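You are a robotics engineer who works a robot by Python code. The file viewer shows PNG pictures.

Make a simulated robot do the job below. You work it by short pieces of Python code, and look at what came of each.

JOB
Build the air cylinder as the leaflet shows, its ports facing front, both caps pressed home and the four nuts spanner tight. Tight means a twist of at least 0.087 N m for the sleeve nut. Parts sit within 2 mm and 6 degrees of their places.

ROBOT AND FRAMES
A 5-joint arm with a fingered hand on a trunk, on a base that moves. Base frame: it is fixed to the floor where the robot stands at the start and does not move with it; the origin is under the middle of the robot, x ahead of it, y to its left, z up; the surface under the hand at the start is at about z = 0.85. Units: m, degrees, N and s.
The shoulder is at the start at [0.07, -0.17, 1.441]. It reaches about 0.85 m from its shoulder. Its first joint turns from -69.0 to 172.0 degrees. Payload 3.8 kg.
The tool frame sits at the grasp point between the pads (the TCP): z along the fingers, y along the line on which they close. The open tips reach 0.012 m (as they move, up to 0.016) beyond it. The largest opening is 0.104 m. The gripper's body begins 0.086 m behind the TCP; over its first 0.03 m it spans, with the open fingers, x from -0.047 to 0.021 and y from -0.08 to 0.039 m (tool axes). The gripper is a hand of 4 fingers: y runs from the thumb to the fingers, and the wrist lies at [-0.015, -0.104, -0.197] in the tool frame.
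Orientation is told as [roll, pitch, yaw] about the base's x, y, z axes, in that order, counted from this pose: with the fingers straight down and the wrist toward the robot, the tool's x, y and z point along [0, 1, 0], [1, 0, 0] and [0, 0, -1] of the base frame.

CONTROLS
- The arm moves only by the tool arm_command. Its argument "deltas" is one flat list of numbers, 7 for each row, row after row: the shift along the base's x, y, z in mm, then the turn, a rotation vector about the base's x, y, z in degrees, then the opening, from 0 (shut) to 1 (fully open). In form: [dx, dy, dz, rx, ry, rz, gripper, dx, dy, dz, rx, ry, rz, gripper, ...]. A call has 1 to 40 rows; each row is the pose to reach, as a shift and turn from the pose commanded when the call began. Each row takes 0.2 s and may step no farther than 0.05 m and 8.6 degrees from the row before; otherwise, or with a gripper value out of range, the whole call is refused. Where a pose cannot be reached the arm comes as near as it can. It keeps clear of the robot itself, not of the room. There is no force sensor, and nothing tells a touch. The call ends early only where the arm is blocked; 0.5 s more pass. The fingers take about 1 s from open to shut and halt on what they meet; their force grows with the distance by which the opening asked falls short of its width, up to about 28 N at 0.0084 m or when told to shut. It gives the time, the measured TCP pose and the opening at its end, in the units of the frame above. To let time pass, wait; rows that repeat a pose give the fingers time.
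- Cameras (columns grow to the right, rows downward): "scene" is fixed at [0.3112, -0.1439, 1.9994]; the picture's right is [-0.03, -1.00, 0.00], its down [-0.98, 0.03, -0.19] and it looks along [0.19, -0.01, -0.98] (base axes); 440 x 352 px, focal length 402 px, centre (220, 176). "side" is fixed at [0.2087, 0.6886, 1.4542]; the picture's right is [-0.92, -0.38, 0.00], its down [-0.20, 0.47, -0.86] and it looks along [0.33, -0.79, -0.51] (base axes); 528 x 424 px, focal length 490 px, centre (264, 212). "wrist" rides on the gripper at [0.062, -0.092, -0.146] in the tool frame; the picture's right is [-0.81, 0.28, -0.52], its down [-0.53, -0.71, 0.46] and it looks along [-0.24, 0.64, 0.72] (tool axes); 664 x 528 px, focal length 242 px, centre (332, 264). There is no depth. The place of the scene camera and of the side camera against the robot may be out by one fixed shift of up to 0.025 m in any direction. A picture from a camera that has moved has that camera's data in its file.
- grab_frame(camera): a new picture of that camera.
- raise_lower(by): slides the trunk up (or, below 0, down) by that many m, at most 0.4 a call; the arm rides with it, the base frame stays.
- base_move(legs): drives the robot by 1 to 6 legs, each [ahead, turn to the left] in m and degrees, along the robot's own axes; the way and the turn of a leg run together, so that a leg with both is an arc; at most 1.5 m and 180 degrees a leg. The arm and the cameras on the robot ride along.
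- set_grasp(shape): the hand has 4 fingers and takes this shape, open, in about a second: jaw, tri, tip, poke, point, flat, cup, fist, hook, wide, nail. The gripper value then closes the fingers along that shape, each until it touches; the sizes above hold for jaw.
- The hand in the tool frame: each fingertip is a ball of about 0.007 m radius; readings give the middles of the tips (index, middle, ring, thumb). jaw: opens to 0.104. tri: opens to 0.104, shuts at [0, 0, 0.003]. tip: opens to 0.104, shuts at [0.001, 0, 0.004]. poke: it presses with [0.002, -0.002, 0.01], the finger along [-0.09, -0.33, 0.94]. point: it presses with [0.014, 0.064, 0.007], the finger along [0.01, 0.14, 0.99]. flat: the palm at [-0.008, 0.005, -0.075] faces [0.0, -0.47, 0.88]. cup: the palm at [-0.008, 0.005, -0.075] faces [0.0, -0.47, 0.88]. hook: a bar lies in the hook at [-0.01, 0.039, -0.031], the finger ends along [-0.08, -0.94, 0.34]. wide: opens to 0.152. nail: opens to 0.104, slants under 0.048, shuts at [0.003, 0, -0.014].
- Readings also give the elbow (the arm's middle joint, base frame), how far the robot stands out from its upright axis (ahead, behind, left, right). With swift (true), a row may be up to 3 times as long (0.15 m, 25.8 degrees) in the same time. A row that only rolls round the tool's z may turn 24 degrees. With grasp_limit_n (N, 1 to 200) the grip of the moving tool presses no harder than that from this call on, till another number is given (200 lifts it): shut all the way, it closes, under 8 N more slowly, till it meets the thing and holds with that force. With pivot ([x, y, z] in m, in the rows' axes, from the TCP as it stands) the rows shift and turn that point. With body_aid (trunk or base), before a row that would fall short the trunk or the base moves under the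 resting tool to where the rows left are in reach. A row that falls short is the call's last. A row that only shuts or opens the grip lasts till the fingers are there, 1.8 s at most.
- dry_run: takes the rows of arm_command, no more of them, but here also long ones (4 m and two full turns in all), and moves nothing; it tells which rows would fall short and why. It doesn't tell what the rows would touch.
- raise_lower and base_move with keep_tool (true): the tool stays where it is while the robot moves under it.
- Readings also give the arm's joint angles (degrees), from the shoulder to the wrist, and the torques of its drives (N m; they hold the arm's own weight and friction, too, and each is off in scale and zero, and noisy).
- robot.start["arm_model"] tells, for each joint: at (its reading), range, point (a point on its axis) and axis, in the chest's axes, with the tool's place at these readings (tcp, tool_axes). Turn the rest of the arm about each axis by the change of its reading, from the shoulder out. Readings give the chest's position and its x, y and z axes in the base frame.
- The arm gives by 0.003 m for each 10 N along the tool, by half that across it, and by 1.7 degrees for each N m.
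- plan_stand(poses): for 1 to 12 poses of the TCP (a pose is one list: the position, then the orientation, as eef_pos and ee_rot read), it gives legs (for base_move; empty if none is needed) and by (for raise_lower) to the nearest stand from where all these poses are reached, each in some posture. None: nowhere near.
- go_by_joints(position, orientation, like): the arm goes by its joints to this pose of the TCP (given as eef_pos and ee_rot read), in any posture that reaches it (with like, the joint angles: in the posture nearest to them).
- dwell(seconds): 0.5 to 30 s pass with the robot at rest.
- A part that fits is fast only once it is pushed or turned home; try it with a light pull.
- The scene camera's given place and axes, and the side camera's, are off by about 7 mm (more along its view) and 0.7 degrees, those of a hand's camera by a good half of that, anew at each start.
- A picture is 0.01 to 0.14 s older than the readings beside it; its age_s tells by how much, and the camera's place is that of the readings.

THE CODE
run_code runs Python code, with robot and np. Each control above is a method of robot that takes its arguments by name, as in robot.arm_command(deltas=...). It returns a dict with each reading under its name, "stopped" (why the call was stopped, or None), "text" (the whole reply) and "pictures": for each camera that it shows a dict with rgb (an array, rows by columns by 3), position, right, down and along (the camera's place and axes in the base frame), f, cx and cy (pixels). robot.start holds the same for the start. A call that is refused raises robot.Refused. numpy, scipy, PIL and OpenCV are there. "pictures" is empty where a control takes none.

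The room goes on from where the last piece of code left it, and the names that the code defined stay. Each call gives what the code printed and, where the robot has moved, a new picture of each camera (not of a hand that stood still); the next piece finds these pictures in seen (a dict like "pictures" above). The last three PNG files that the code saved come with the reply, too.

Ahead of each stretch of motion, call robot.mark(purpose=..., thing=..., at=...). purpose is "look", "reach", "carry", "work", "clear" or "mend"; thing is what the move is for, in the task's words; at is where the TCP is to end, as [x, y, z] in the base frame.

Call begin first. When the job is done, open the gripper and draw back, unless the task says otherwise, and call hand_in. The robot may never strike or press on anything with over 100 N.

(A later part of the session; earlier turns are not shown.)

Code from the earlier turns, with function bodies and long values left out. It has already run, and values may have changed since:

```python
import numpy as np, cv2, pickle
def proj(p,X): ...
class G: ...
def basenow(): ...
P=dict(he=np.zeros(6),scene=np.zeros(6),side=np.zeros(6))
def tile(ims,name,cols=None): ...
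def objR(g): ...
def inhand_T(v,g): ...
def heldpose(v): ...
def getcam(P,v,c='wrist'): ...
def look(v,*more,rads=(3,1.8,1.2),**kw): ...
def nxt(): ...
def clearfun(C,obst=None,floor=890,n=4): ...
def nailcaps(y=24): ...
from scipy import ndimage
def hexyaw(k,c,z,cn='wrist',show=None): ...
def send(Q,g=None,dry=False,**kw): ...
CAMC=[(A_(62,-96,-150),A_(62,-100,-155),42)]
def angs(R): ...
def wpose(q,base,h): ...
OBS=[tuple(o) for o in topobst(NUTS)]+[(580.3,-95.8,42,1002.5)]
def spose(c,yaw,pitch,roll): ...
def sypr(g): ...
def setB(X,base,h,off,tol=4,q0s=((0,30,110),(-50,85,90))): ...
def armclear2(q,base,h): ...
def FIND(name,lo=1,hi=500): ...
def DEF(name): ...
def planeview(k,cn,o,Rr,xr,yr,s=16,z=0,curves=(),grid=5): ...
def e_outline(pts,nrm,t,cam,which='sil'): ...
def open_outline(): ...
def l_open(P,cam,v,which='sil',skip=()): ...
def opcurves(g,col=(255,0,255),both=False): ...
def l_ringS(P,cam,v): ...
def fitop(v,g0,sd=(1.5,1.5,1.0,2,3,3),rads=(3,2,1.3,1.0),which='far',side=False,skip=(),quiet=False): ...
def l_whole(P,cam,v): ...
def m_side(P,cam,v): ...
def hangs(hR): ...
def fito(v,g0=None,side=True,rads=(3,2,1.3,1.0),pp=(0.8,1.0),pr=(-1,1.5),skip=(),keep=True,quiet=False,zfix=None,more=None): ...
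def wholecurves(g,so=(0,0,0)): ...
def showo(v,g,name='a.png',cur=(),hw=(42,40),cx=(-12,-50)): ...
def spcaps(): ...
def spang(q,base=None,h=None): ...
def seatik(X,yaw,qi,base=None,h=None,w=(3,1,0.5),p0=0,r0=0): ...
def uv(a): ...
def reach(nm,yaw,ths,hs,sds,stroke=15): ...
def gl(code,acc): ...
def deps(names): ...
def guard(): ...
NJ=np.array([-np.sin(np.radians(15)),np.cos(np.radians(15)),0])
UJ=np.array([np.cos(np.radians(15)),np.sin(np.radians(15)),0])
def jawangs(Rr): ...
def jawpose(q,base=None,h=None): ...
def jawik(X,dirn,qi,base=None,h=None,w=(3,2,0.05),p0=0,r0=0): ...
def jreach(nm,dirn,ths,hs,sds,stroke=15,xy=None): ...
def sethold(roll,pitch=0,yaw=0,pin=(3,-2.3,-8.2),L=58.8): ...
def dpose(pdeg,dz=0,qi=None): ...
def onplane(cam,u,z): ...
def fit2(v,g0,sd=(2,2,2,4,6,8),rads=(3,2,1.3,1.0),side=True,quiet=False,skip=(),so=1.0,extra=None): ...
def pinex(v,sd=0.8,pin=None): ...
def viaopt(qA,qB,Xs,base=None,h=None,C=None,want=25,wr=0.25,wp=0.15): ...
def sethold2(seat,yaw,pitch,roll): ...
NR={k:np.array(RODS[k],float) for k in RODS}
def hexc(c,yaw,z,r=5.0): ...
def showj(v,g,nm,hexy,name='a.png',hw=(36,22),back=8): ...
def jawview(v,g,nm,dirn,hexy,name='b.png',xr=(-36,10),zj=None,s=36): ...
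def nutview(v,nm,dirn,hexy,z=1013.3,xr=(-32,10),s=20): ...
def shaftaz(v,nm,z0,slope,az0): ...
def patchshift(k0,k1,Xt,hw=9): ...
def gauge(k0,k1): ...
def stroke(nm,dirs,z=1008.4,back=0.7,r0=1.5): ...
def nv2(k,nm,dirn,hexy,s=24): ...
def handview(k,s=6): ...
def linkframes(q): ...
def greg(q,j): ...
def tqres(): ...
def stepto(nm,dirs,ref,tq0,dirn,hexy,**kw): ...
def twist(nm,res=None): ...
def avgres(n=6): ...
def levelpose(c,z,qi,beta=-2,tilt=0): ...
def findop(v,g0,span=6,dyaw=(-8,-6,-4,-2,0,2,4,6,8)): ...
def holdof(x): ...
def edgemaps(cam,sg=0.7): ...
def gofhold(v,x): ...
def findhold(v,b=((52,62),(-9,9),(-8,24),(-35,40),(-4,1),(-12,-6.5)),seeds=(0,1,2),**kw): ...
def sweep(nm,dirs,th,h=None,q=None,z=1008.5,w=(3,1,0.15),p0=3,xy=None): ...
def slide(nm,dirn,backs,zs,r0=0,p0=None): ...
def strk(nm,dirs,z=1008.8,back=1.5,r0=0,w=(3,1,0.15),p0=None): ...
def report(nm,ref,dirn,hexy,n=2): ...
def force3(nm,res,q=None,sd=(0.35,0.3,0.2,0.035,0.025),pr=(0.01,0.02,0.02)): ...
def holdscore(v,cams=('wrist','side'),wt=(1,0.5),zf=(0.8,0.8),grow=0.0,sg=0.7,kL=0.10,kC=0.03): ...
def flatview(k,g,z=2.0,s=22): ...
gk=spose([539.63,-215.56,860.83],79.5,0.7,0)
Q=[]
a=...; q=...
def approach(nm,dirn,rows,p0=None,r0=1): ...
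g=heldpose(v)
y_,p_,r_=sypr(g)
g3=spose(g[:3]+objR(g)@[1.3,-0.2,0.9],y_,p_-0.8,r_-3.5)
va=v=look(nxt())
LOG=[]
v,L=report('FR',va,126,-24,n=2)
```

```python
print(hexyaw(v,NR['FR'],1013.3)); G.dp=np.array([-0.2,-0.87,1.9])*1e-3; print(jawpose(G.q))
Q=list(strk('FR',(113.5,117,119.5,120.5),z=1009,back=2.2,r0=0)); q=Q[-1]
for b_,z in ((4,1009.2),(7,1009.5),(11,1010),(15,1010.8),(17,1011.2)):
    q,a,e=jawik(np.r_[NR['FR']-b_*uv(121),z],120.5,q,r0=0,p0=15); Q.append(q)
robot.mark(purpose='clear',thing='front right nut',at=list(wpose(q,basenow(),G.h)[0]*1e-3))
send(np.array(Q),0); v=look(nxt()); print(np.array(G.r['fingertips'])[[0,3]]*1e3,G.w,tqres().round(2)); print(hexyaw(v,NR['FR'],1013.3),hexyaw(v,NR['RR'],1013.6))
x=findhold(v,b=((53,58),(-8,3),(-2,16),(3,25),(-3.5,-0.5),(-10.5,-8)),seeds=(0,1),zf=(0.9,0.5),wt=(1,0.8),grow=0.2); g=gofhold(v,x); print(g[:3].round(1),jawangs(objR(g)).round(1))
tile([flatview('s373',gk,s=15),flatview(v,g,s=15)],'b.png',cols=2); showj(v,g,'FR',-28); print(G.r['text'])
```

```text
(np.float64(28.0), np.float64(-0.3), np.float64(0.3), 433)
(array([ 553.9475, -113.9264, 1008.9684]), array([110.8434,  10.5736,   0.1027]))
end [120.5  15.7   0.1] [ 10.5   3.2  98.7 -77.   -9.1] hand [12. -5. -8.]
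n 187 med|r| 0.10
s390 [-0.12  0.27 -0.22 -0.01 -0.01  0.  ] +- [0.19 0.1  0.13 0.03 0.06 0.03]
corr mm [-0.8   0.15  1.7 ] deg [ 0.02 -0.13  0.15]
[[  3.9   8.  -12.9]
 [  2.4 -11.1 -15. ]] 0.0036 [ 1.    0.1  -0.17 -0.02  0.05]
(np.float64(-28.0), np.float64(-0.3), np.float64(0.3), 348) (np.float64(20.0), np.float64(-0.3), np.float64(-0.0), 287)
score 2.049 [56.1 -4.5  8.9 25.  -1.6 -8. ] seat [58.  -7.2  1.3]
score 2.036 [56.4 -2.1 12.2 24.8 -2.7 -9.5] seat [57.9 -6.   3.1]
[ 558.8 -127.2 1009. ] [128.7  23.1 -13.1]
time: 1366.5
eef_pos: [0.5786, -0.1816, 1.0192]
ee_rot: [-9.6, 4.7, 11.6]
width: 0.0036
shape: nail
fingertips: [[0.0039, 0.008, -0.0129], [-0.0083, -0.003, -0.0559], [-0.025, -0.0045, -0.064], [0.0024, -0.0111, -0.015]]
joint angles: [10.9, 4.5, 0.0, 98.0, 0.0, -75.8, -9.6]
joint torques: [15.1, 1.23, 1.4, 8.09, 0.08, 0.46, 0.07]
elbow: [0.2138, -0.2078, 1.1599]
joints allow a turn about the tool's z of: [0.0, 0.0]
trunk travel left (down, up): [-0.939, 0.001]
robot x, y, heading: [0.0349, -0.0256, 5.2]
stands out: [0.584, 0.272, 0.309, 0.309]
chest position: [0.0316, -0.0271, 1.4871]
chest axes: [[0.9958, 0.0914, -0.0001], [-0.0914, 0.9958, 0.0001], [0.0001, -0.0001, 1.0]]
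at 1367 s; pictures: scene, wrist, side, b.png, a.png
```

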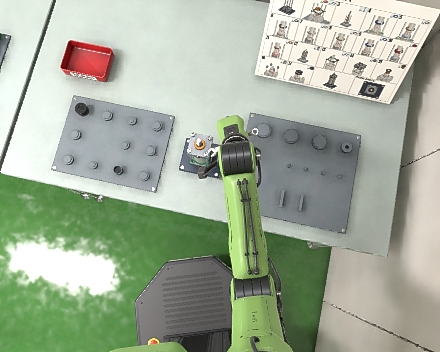

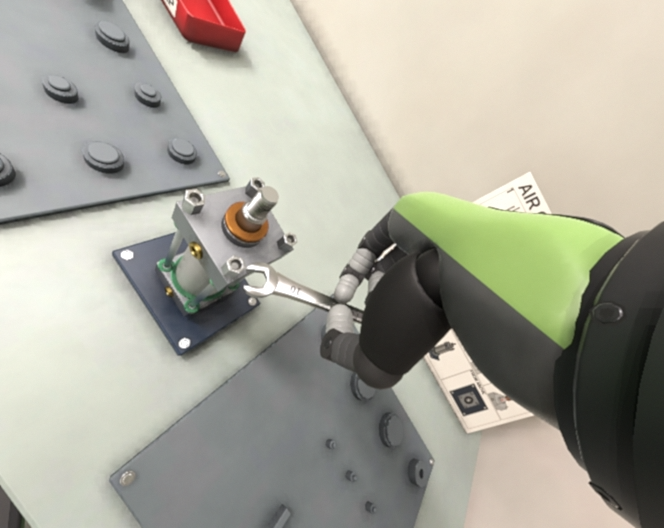

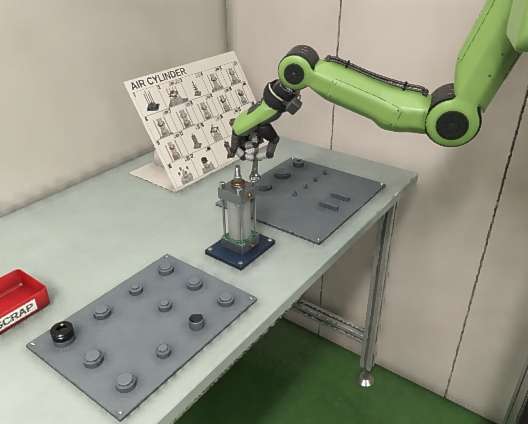

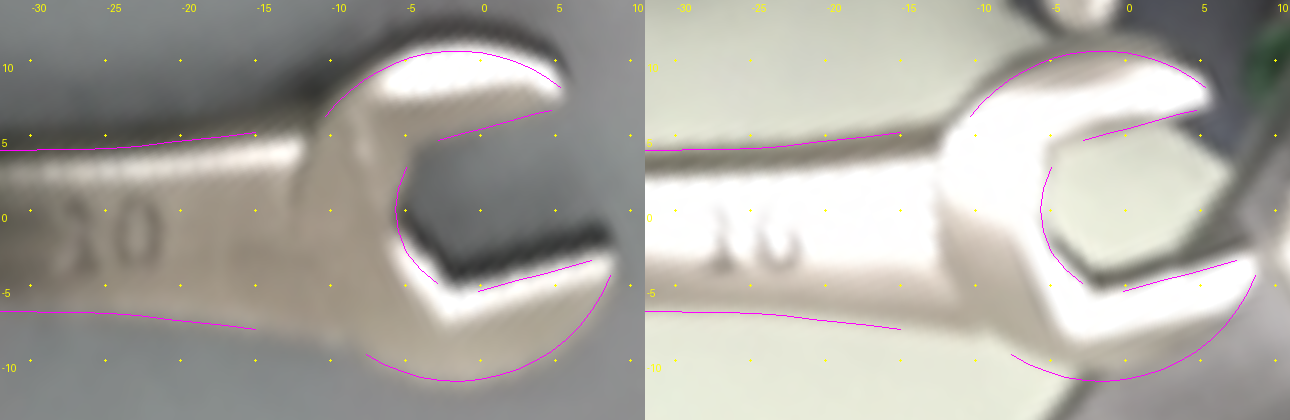

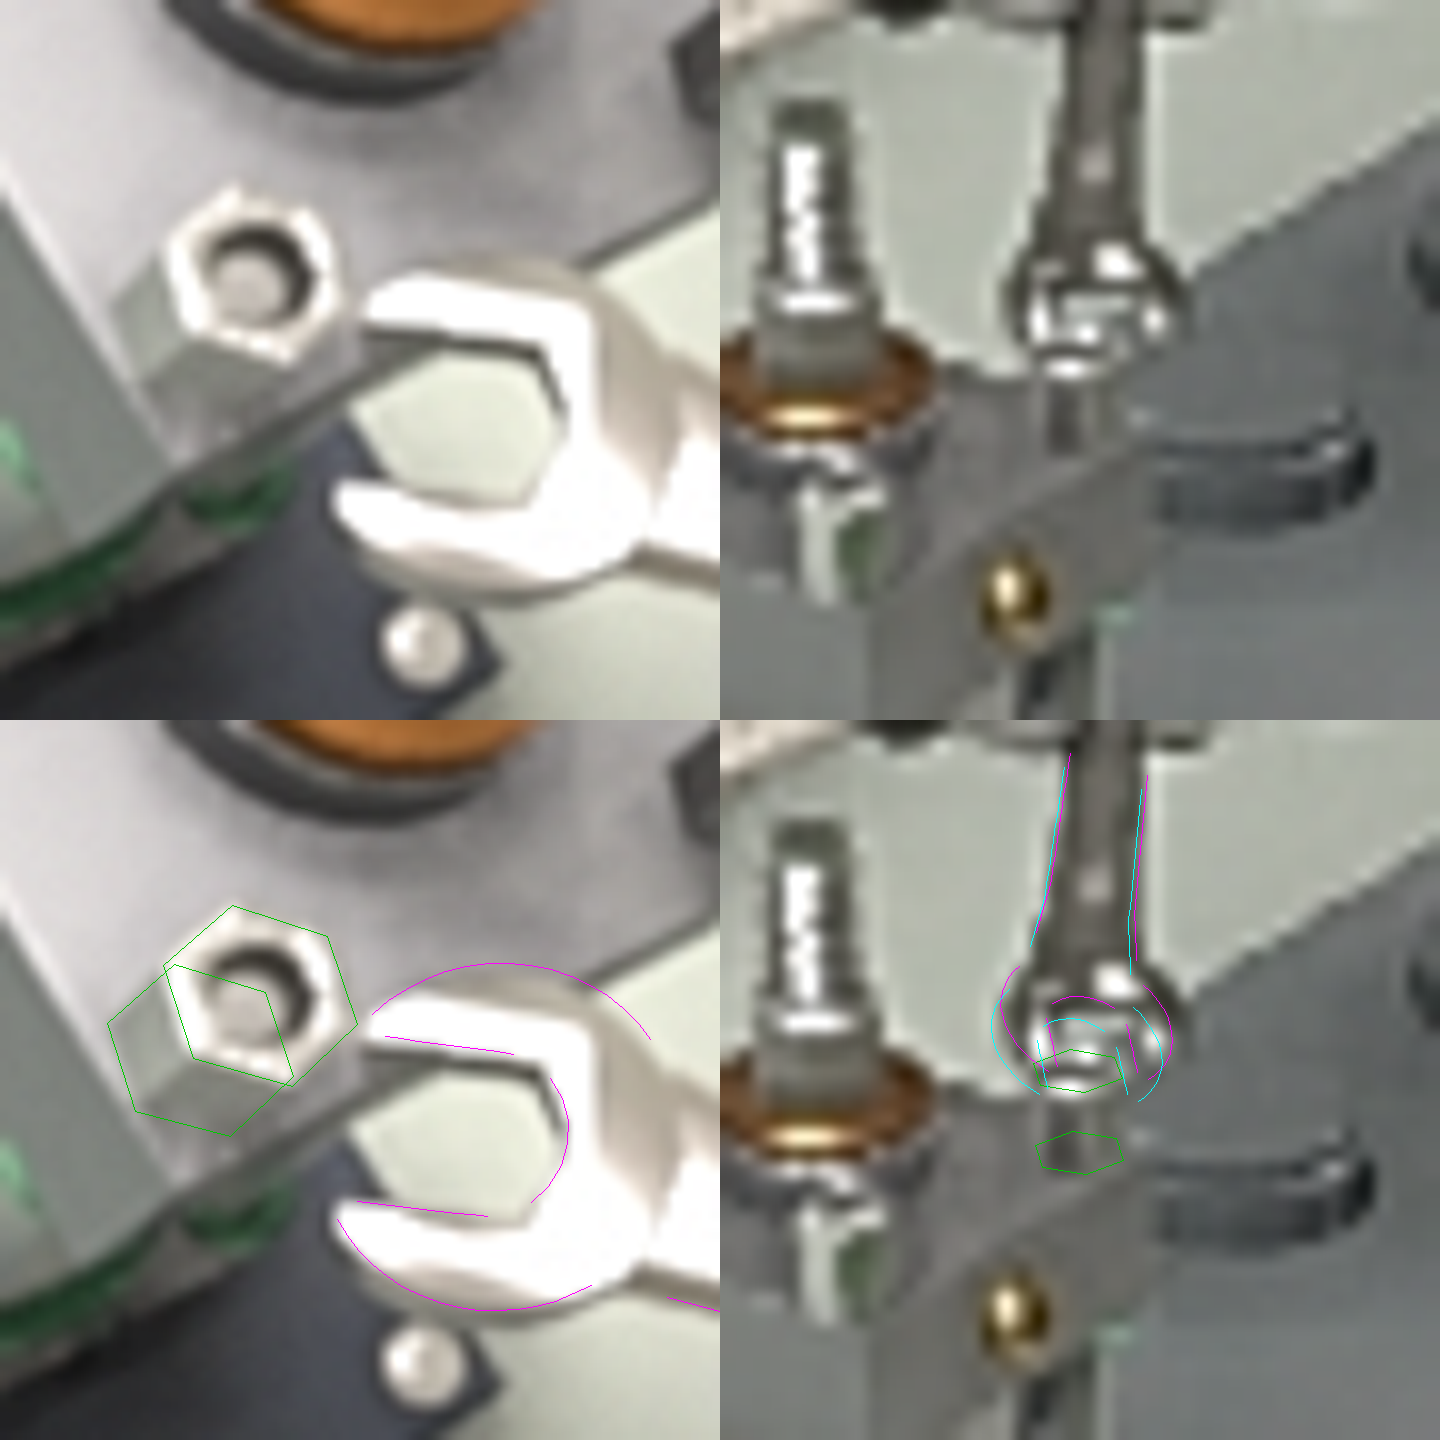

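```python
ho,hR=holdof([56.2,-5,8.3,20,-1.8,-8.3]); G.ho=ho*1e-3; G.hR=hR; c0,a0=jawpose(G.q); print(c0,a0)
Q=[];q=G.q; XB=np.r_[NR['RR']-21*uv(115),1011]
pts=np.array([c0,[563.5,-135,1011],[574,-142.5,1013],[590,-146,1013],[601,-145,1012],XB]); from scipy.interpolate import PchipInterpolator
dd=np.r_[0,np.cumsum(np.linalg.norm(np.diff(pts,axis=0),axis=1))]; sp=PchipInterpolator(dd/dd[-1],pts)
for t in (0.05,0.16,0.31,0.47,0.63,0.78,0.9,0.97,1):
    q,a,e=jawik(sp(t),a0[0]+t*(115-a0[0]),q,r0=a0[2]*(1-t),p0=15); Q.append(q)
print(a,q.round(),angs(wpose(q,basenow(),G.h)[1]).round()); cf=clearfun(nailcaps(11)+CAMC,OBS,floor=860); print([int(cf(q).min()) for q in Q])
robot.mark(purpose='carry',thing='spanner',at=list(wpose(q,basenow(),G.h)[0]*1e-3))
send(np.array(Q),0); v=look(nxt()); print(np.array(G.r['fingertips'])[[0,3]]*1e3,G.w,hexyaw(v,NR['RR'],1013.6))
src='''
def gaproll(v,g,show=True):
    """see-through width of the jaw in the hand picture, and the roll in the hand that it tells"""
    c=getcam(P,v); Rr=objR(g); u=Rr@UJ; d=g[:3]+2*u-c['position']*1e3; d/=np.linalg.norm(d); e=np.cross(u,d); e/=np.linalg.norm(e); e*=np.sign(e@(Rr@NJ))
    ys=np.arange(-8,8.01,0.05); X=g[:3]+np.arange(-0.5,2.6,0.5)[:,None,None]*u+ys[None,:,None]*e; uu=(proj(c,X.reshape(-1,3)*1e-3)-0.5)[:,::-1].T
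    a=c['rgb'].astype(float); pr=np.stack([ndimage.map_coordinates(a[...,i],uu,order=3).reshape(-1,len(ys)).mean(0) for i in range(3)],-1)
    al=np.degrees(np.arcsin(d@(Rr@NJ)/np.linalg.norm(d-(d@u)*u))); L=pr.mean(1); gL=np.gradient(L,ys); gA=np.linalg.norm(np.gradient(pr,ys,axis=0),axis=1)
    m=(ys>-6.8)&(ys<-1.5); i0=np.argmin(np.where(m,L,1e9)); m0=(ys>ys[i0])&(ys<ys[i0]+1.5); y0=ys[np.argmax(np.where(m0,gL,-1e9))]; m1=(ys>2.5)&(ys<6.5); y1=ys[np.argmax(np.where(m1,gA,-1))]
    A=np.arange(-10,60,0.25); W=10.4*np.cos(np.radians(A))-3.8*np.abs(np.sin(np.radians(A))); A0=A[A>=0][np.argmin(np.abs(W[A>=0]-(y1-y0)))]
    print('gap %.2f (%.2f..%.2f) view angle model %.1f seen %.1f -> roll %+.1f'%(y1-y0,y0,y1,abs(al),A0,abs(al)-A0)); return abs(al)-A0
'''
open('lib74.py','a').write(src); exec(src)
gaproll('s373',gk); gaproll('s390',g)
x=findhold(v,b=((54.5,57.5),(-8,1),(2,15),(8,26),(-3,-1),(-10,-8)),seeds=(0,),zf=(0.9,0.5),wt=(1,0.8),grow=0.2); g=gofhold(v,x); print(g[:3].round(1),jawangs(objR(g)).round(1)); gaproll(v,g)
tile([flatview('s373',gk,s=15),flatview(v,g,s=15)],'b.png',cols=2); showj(v,g,'RR',25)
```

```text
[ 558.0578 -126.9991 1009.9949] [127.1945  20.763   -8.746 ]
[115.0002  12.7223  -0.0006] [ 25.   6.  79. -84.   0.] [  1. -16.  -6.]
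[39, 45, 52, 58, 62, 63, 63, 62, 61]
n 179 med|r| 0.09
s391 [ 0.34 -0.7  -1.16 -0.11  0.04 -0.08] +- [0.15 0.1  0.12 0.02 0.04 0.02]
corr mm [-0.22 -0.95  1.5 ] deg [-0.2  -0.19  0.45]
[[  3.9   8.  -12.9]
 [  2.4 -11.1 -15. ]] 0.0036 (np.float64(26.0), np.float64(-0.0), np.float64(0.3), 408)
gap 9.35 (-3.45..5.90) view angle model 31.3 seen 12.2 -> roll +19.0
gap 9.75 (-3.70..6.05) view angle model 5.6 seen 8.2 -> roll -2.6
score 2.090 [55.7 -7.   6.6 12.5 -1.9 -8.4] seat [ 57.7 -10.   -1.7]
[ 604.3 -143.5 1013.1] [115.5   8.9   6.7]
gap 8.60 (-3.60..5.00) view angle model 16.4 seen 19.0 -> roll -2.6
at 1369 s; pictures: scene, wrist, side, b.png, a.png
```

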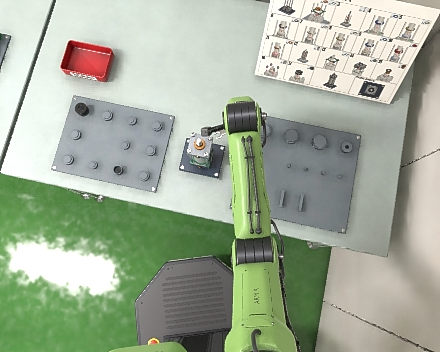

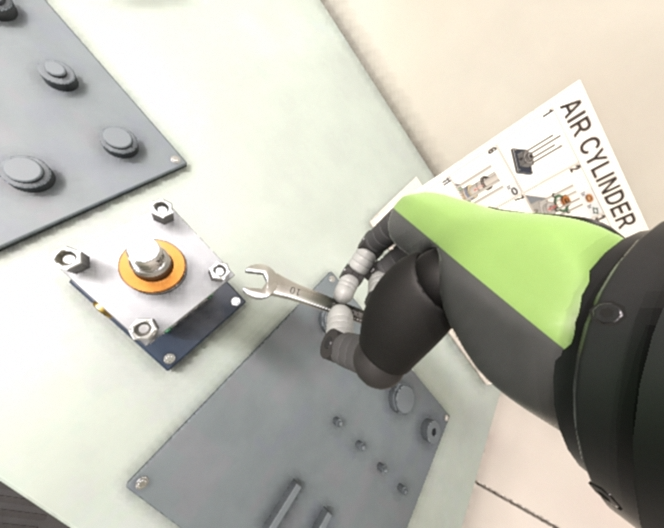

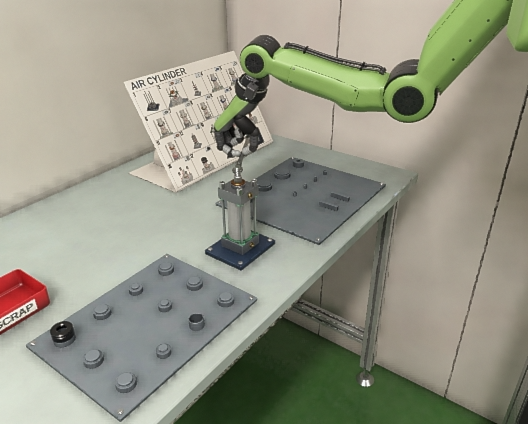

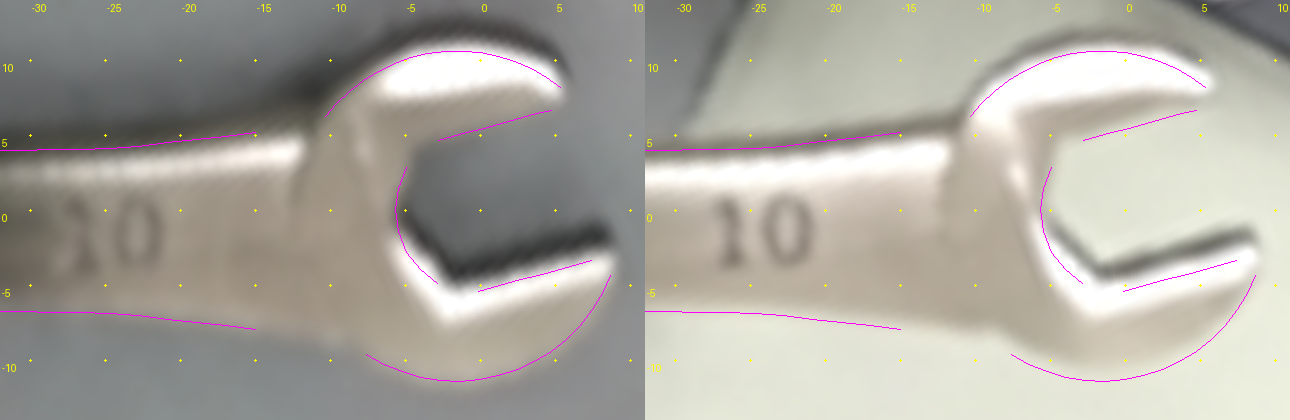

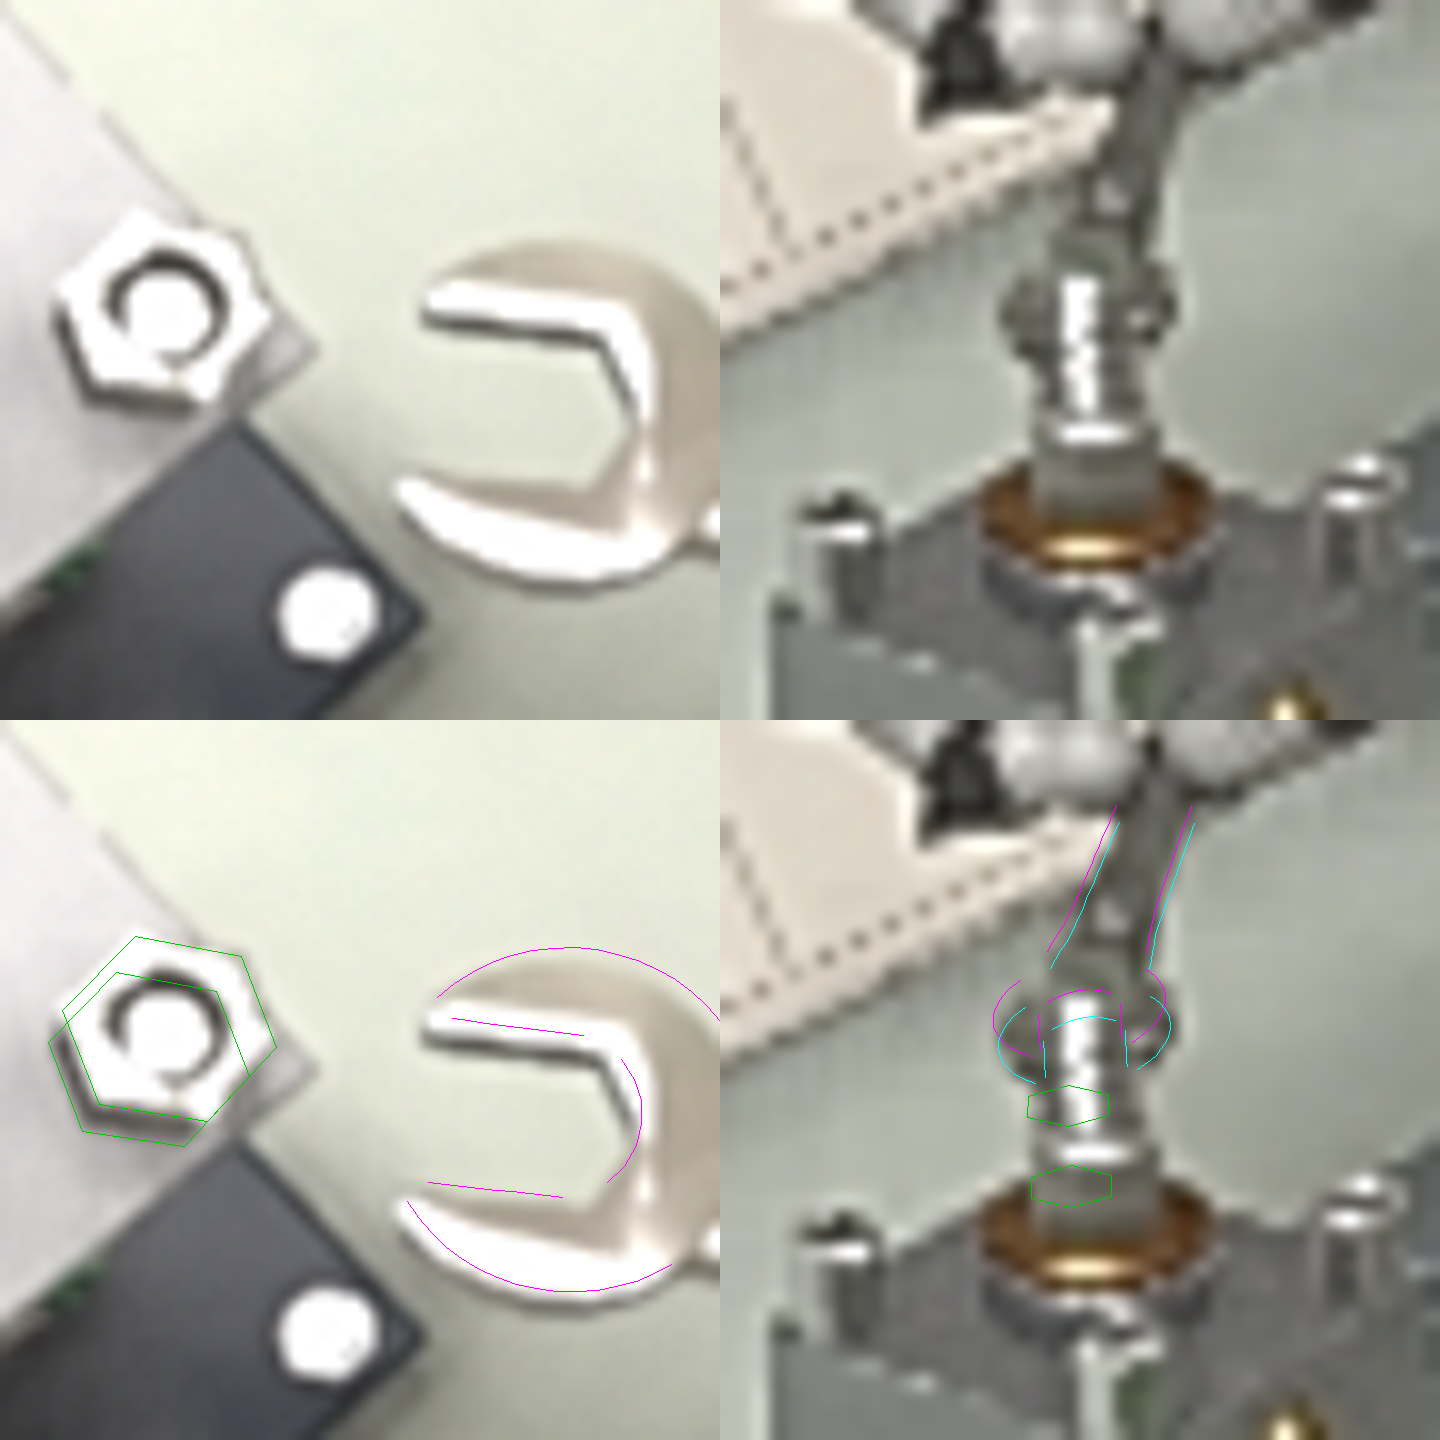

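```python
y_,p_,r_=sypr(g); g3=spose(g[:3]+objR(g)@[0.0,0.65,0.0],y_+0.5,p_,r_+1.5); G.ho,G.hR=inhand_T(v,g3); c0,a0=jawpose(G.q); print(c0,a0,hangs(G.hR),G.ho*1e3)
def enter(nm,dirn,zend=1008.8,bend=8.0,lat=0.35,r0=0,p0=None,n=7):
    c0,a0=jawpose(G.q); d=c0[:2]-NR[nm]; b0,l0=-d@uv(dirn),d@uv(dirn+90); Q=[];q=G.q; p0=a0[1] if p0 is None else p0
    for t in np.interp(np.linspace(0,1,n+1)[1:],[0,0.15,0.7,1],[0,0.08,0.8,1]):
        s=min(1,t/0.6); q,a,e=jawik(np.r_[NR[nm]-(b0+t*(bend-b0))*uv(dirn)+(l0+s*(lat-l0))*uv(dirn+90),c0[2]+s*(zend-c0[2])],a0[0]+s*(dirn-a0[0]),q,r0=a0[2]+s*(r0-a0[2]),p0=p0); Q.append(q); assert e<0.3
    print('from back %.1f lat %.1f;'%(b0,l0),'end',a.round(1),q.round(1)); return np.array(Q)
Q=enter('RR',116,bend=12.5,n=5)
robot.mark(purpose='work',thing='rear right nut',at=list(wpose(Q[-1],basenow(),G.h)[0]*1e-3))
send(Q,0); v=look(nxt()); print(np.array(G.r['fingertips'])[[0,3]]*1e3,G.w,tqres().round(2))
g=heldpose(v); print(g[:3].round(1),jawangs(objR(g)).round(1)); gaproll(v,g); showj(v,g,'RR',26,hw=(28,18)); tile([flatview('s373',gk,s=15),flatview(v,g,s=15)],'b.png',cols=2)
```

```text
[ 603.6624 -143.6491 1013.1563] [115.7445   8.5792   8.1428] [-7.4702  6.7735 11.0789] [ 57.6429 -10.6634  -1.5582]
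from back 21.6 lat 2.7; end [116.   11.1   0. ] [ 19.    5.9  86.4 -76.3   1.6]
n 171 med|r| 0.11
s392 [ 0.45 -0.29  0.27 -0.1  -0.09  0.04] +- [0.12 0.1  0.12 0.03 0.05 0.03]
corr mm [-1.05 -0.53  1.31] deg [-0.23 -0.2   0.35]
[[  3.9   8.  -12.9]
 [  2.4 -11.1 -15. ]] 0.0036 [-0.29 -0.49 -0.05  0.11 -0.  ]
[ 601.  -134.  1008.6] [115.9  11.1   0. ]
gap 10.15 (-3.90..6.25) view angle model 17.5 seen 3.5 -> roll +14.0
at 1370 s; pictures: scene, wrist, side, a.png, b.png
```

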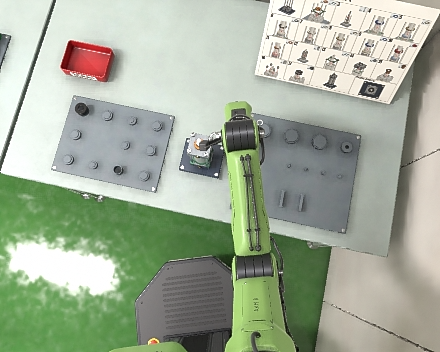

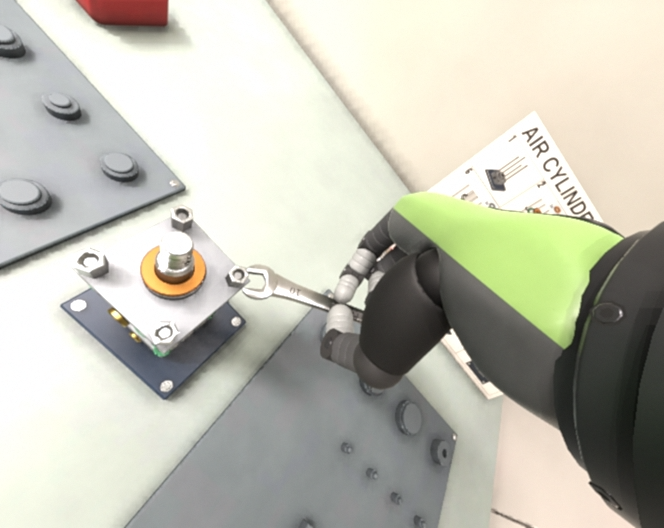

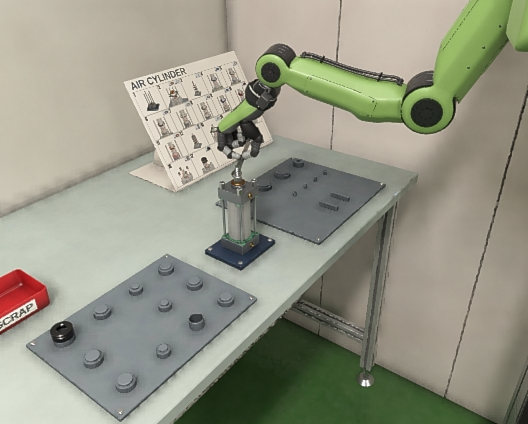

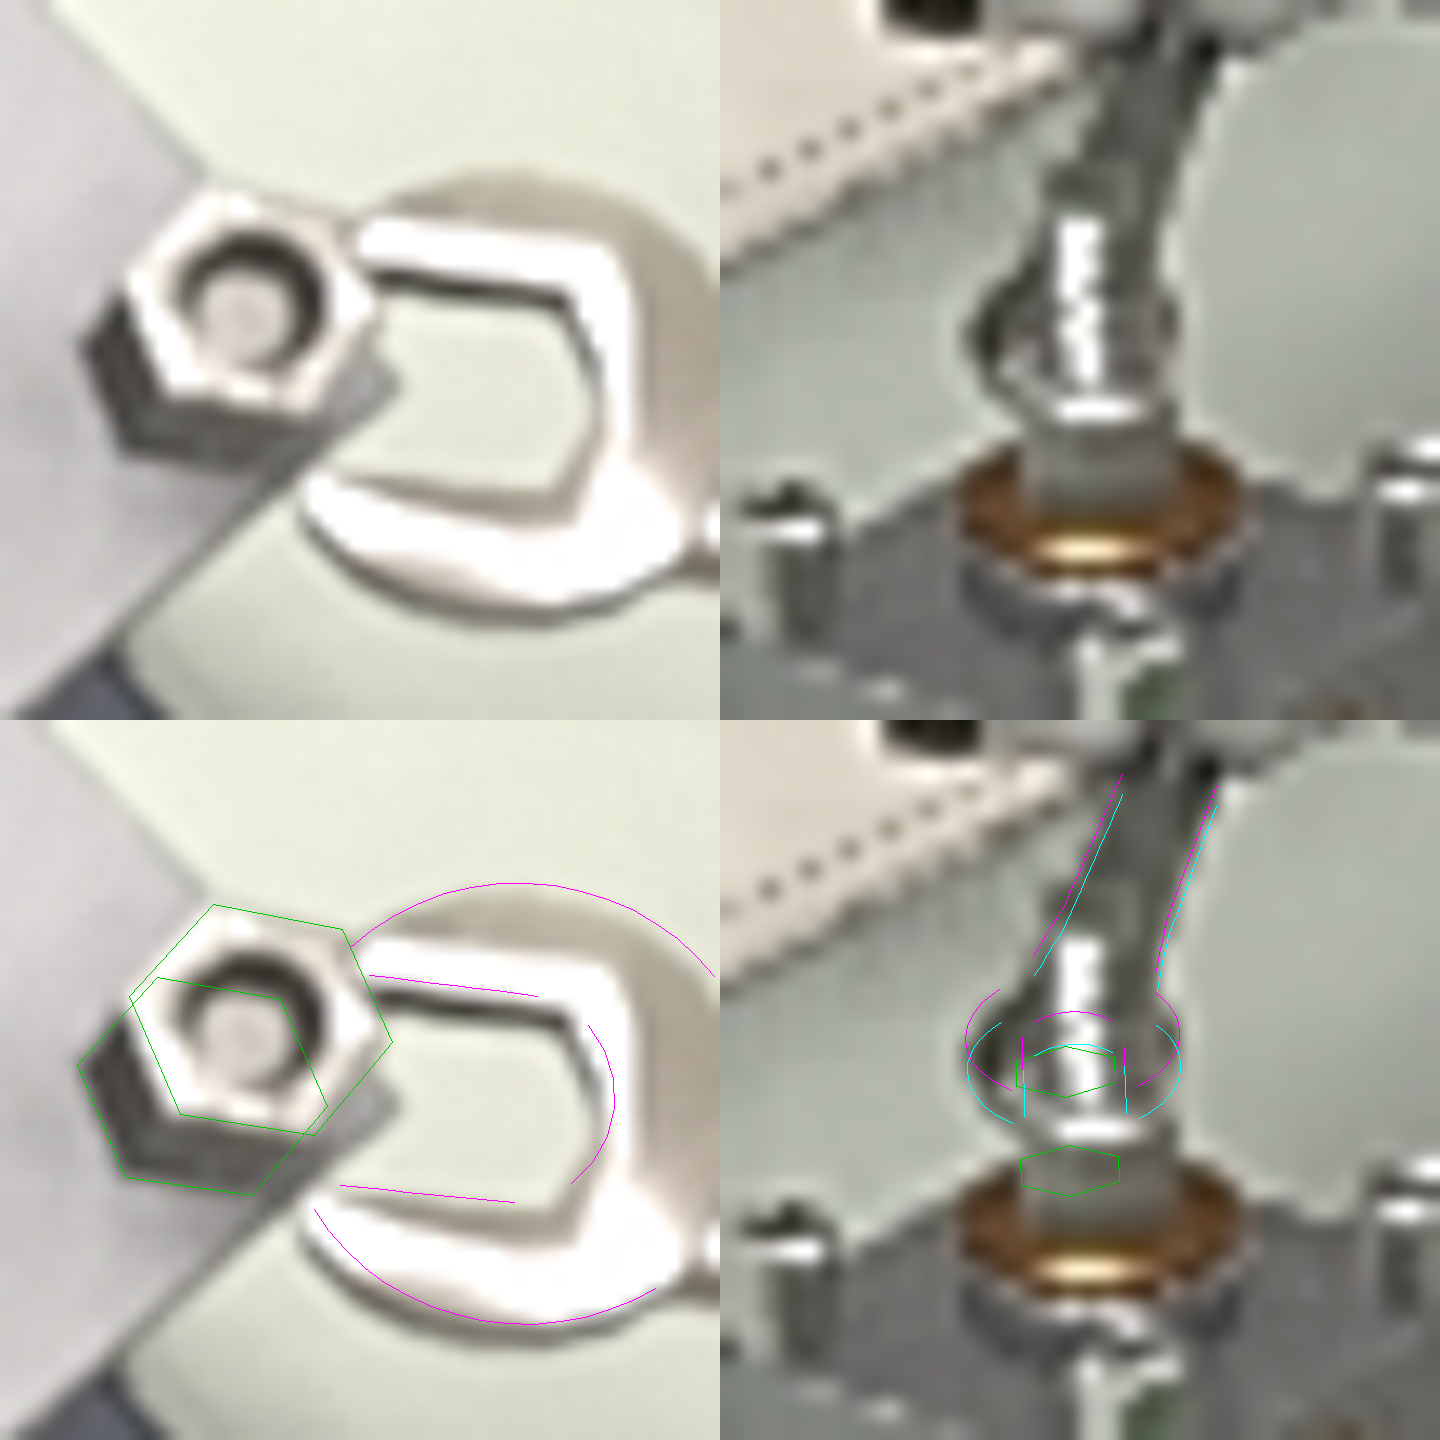

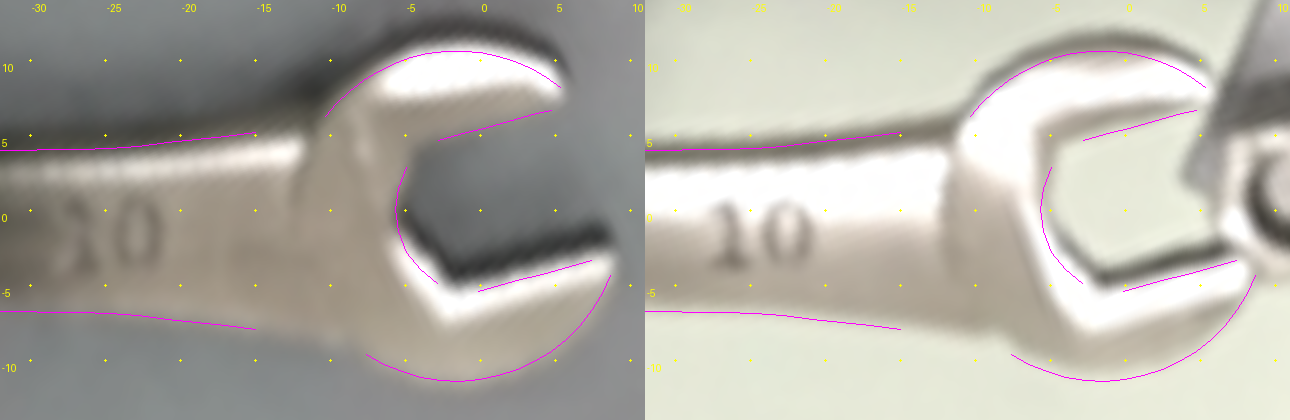

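```python
def home(nm,dirn,lat=0.25,z=1008.8,bend=1.8,r0=0):
    c0,a0=jawpose(G.q); b0=-(c0[:2]-NR[nm])@uv(dirn); r_0=tqres()
    send(approach(nm,dirn,[(b_,lat,z) for b_ in np.linspace(b0,7.6,5)[1:]],r0=r0),0); r=tqres(); print('half way',r.round(2))
    if np.abs((r-r_0*0)/[1.7,1.4,1.0,0.28,0.2]).max()>1: print('BUTTS'); return False
    send(approach(nm,dirn,[(b_,lat*0.5,z) for b_ in np.linspace(7.6,bend,5)[1:]],r0=r0),0); r=tqres(); print('home',r.round(2)); return True
ok=home('RR',116,lat=0.2); va=v=look(nxt()); print(np.array(G.r['fingertips'])[[0,3]]*1e3,G.w)
g=heldpose(v); print(g[:3].round(1),jawangs(objR(g)).round(1)); showj(v,g,'RR',26,hw=(28,18))
H1=(G.ho.copy(),G.hR.copy())
for rl in (11,20,28):
    sethold2(H1[0]*1e3,*hangs(H1[1])[:2],rl); print('roll',rl); sweep('RR',(116,100,85,70,58),basenow()[2],q=G.q,w=(3,1,0.05))
G.ho,G.hR=H1
```

```text
end [116.   10.7  -0. ] [ 18.9   5.5  86.5 -76.5   1.6]
half way [-0.76 -2.65 -0.23 -0.18  0.16]
BUTTS
n 172 med|r| 0.09
s393 [-0.3   0.13 -0.41 -0.11  0.11 -0.1 ] +- [0.16 0.09 0.12 0.03 0.06 0.03]
corr mm [ 0.34 -3.18  1.82] deg [-0.35 -0.24  0.37]
[[  3.9   8.  -12.9]
 [  2.9  -9.8 -14.3]] 0.0022
[ 601.1 -132.6 1009.2] [116.   10.9   0. ]
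roll 11
  RR th5 d116 [ 18   5  87 -77   2] jaw [116  10   0] e0.0 hand [ 2 -8 -4]
  RR th5 d100 [ 16   6  89 -80  20] jaw [100   3   0] e0.0 hand [-13 -11   3]
  RR th5 d85 [ 13   6  92 -81  36] jaw [85 -4  0] e0.0 hand [-27 -13   9]
  RR th5 d70 [  9   6  95 -79  53] jaw [ 70 -12   0] e0.0 hand [-40 -16  16]
  RR th5 d58 [  4   5  97 -74  68] jaw [ 58 -20   0] e0.0 hand [-49 -19  25]
roll 20
  RR th5 d116 [ 25   5  79 -85   2] jaw [116   8   0] e0.0 hand [  0 -17  -4]
  RR th5 d100 [ 22   5  82 -88  19] jaw [100   4   0] e0.0 hand [-14 -19   0]
  RR th5 d85 [ 19   6  86 -90  34] jaw [85  0  0] e0.0 hand [-28 -21   4]
  RR th5 d70 [ 15   5  90 -90  50] jaw [70 -5  0] e0.0 hand [-41 -23   9]
  RR th5 d58 [ 12   5  94 -89  64] jaw [58 -9  0] e0.0 hand [-51 -24  14]
roll 28
  RR th5 d116 [ 31   4  69 -90   2] jaw [116   7   0] e0.0 hand [ -1 -26  -4]
  RR th5 d100 [ 28   5  74 -93  18] jaw [100   5   0] e0.0 hand [-16 -27  -2]
  RR th5 d85 [ 24   6  79 -96  33] jaw [85  3  0] e0.0 hand [-30 -28   0]
  RR th5 d70 [ 21   5  84 -98  49] jaw [70  1  0] e0.0 hand [-44 -28   2]
  RR th5 d58 [ 18   5  88 -99  62] jaw [58 -2  0] e0.0 hand [-55 -29   4]
at 1371 s; pictures: scene, wrist, side, a.png
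```

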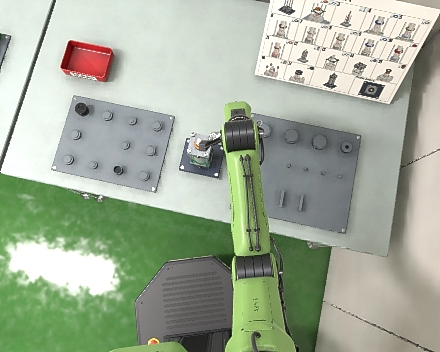

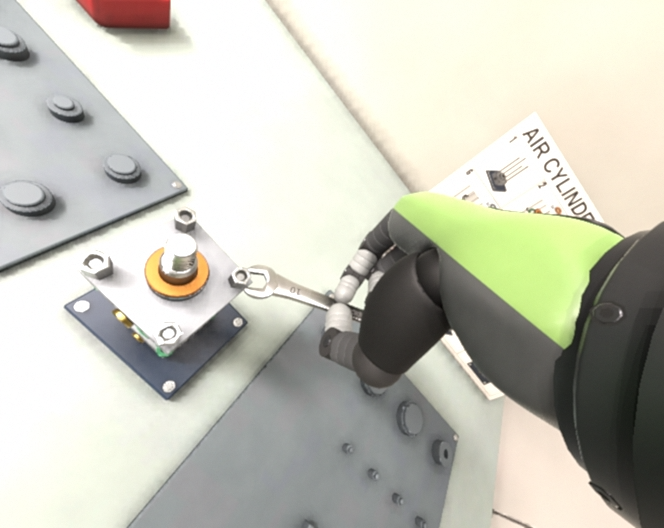

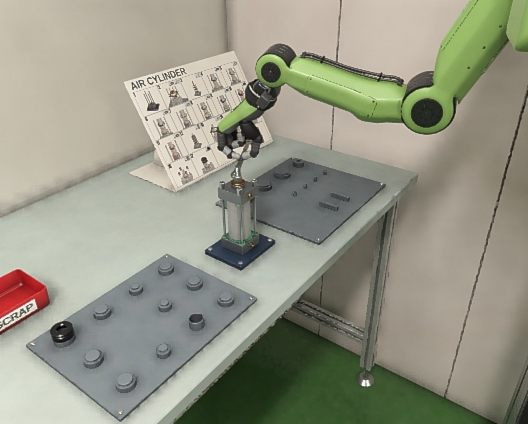

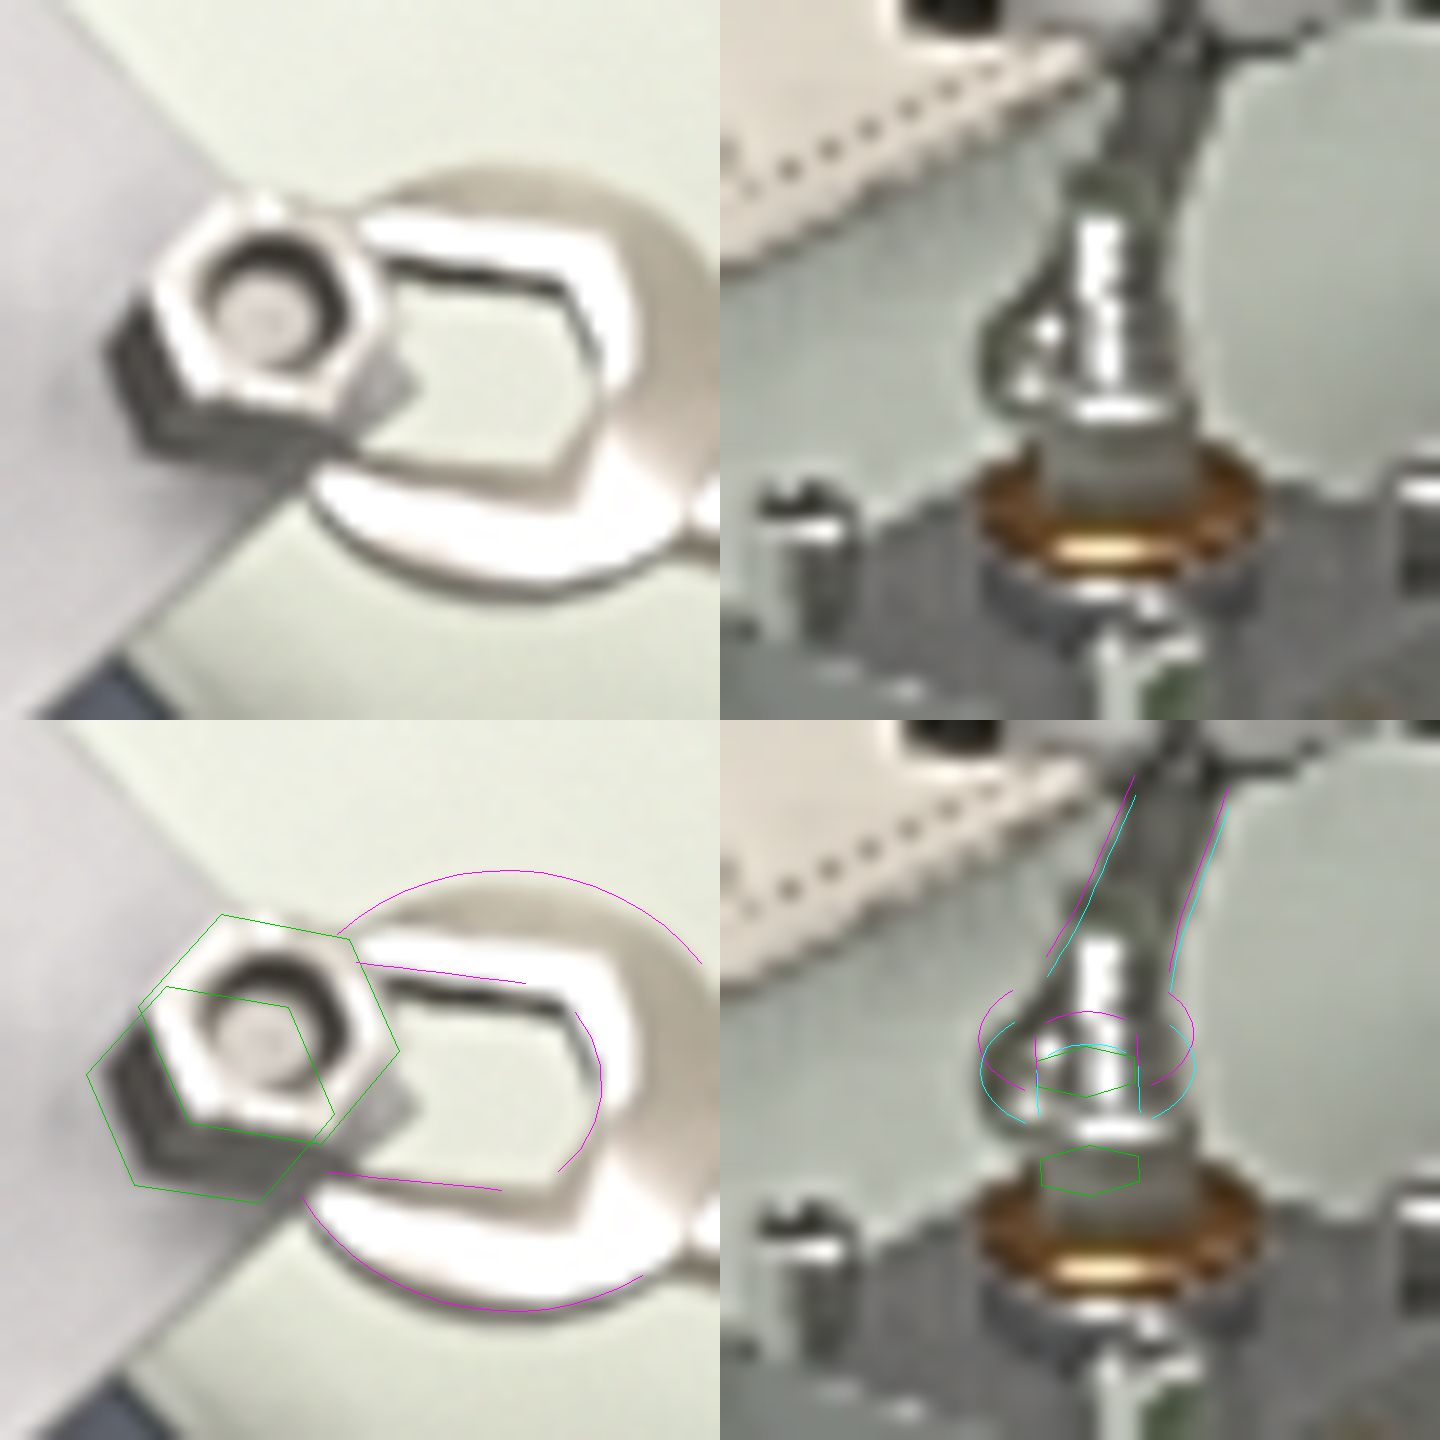

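```python
G.dp=np.array([-0.6,-0.75,1.5])*1e-3; c0,a0=jawpose(G.q); d=c0[:2]-NR['RR']; print(-d@uv(116),d@uv(206))
l0=d@uv(206)
robot.mark(purpose='mend',thing='rear right nut',at=list(wpose(G.q,basenow(),G.h)[0]*1e-3))
send(approach('RR',116,[(11,l0,1009),(12.8,l0-0.6,1009),(12.3,l0-1.0,1009),(10.8,l0-0.95,1009),(9.6,l0-0.9,1009),(9.0,l0-0.9,1009)],r0=0),0); v=look(nxt()); print(np.array(G.r['fingertips'])[[0,3]]*1e3,G.w,tqres().round(2))
g=heldpose(v); print(g[:3].round(1),jawangs(objR(g)).round(1)); showj(v,g,'RR',26,hw=(24,18))
```

```text
8.003930881275107 -0.09183858730128676
end [116.   10.9   0. ] [ 19.1   5.6  86.3 -76.4   1.6]
n 172 med|r| 0.10
s394 [ 0.12 -0.71 -1.37 -0.19 -0.15 -0.14] +- [0.12 0.09 0.12 0.02 0.04 0.02]
corr mm [-0.71 -1.02  1.59] deg [-0.28 -0.35  0.43]
[[  3.4   4.5 -13.6]
 [  2.6  -7.6 -16.6]] 0.0 [-0.2  -0.23  0.24 -0.   -0.  ]
[ 601.2 -131.  1009.1] [116.1  10.9  -0.1]
at 1373 s; pictures: scene, wrist, side, a.png
```

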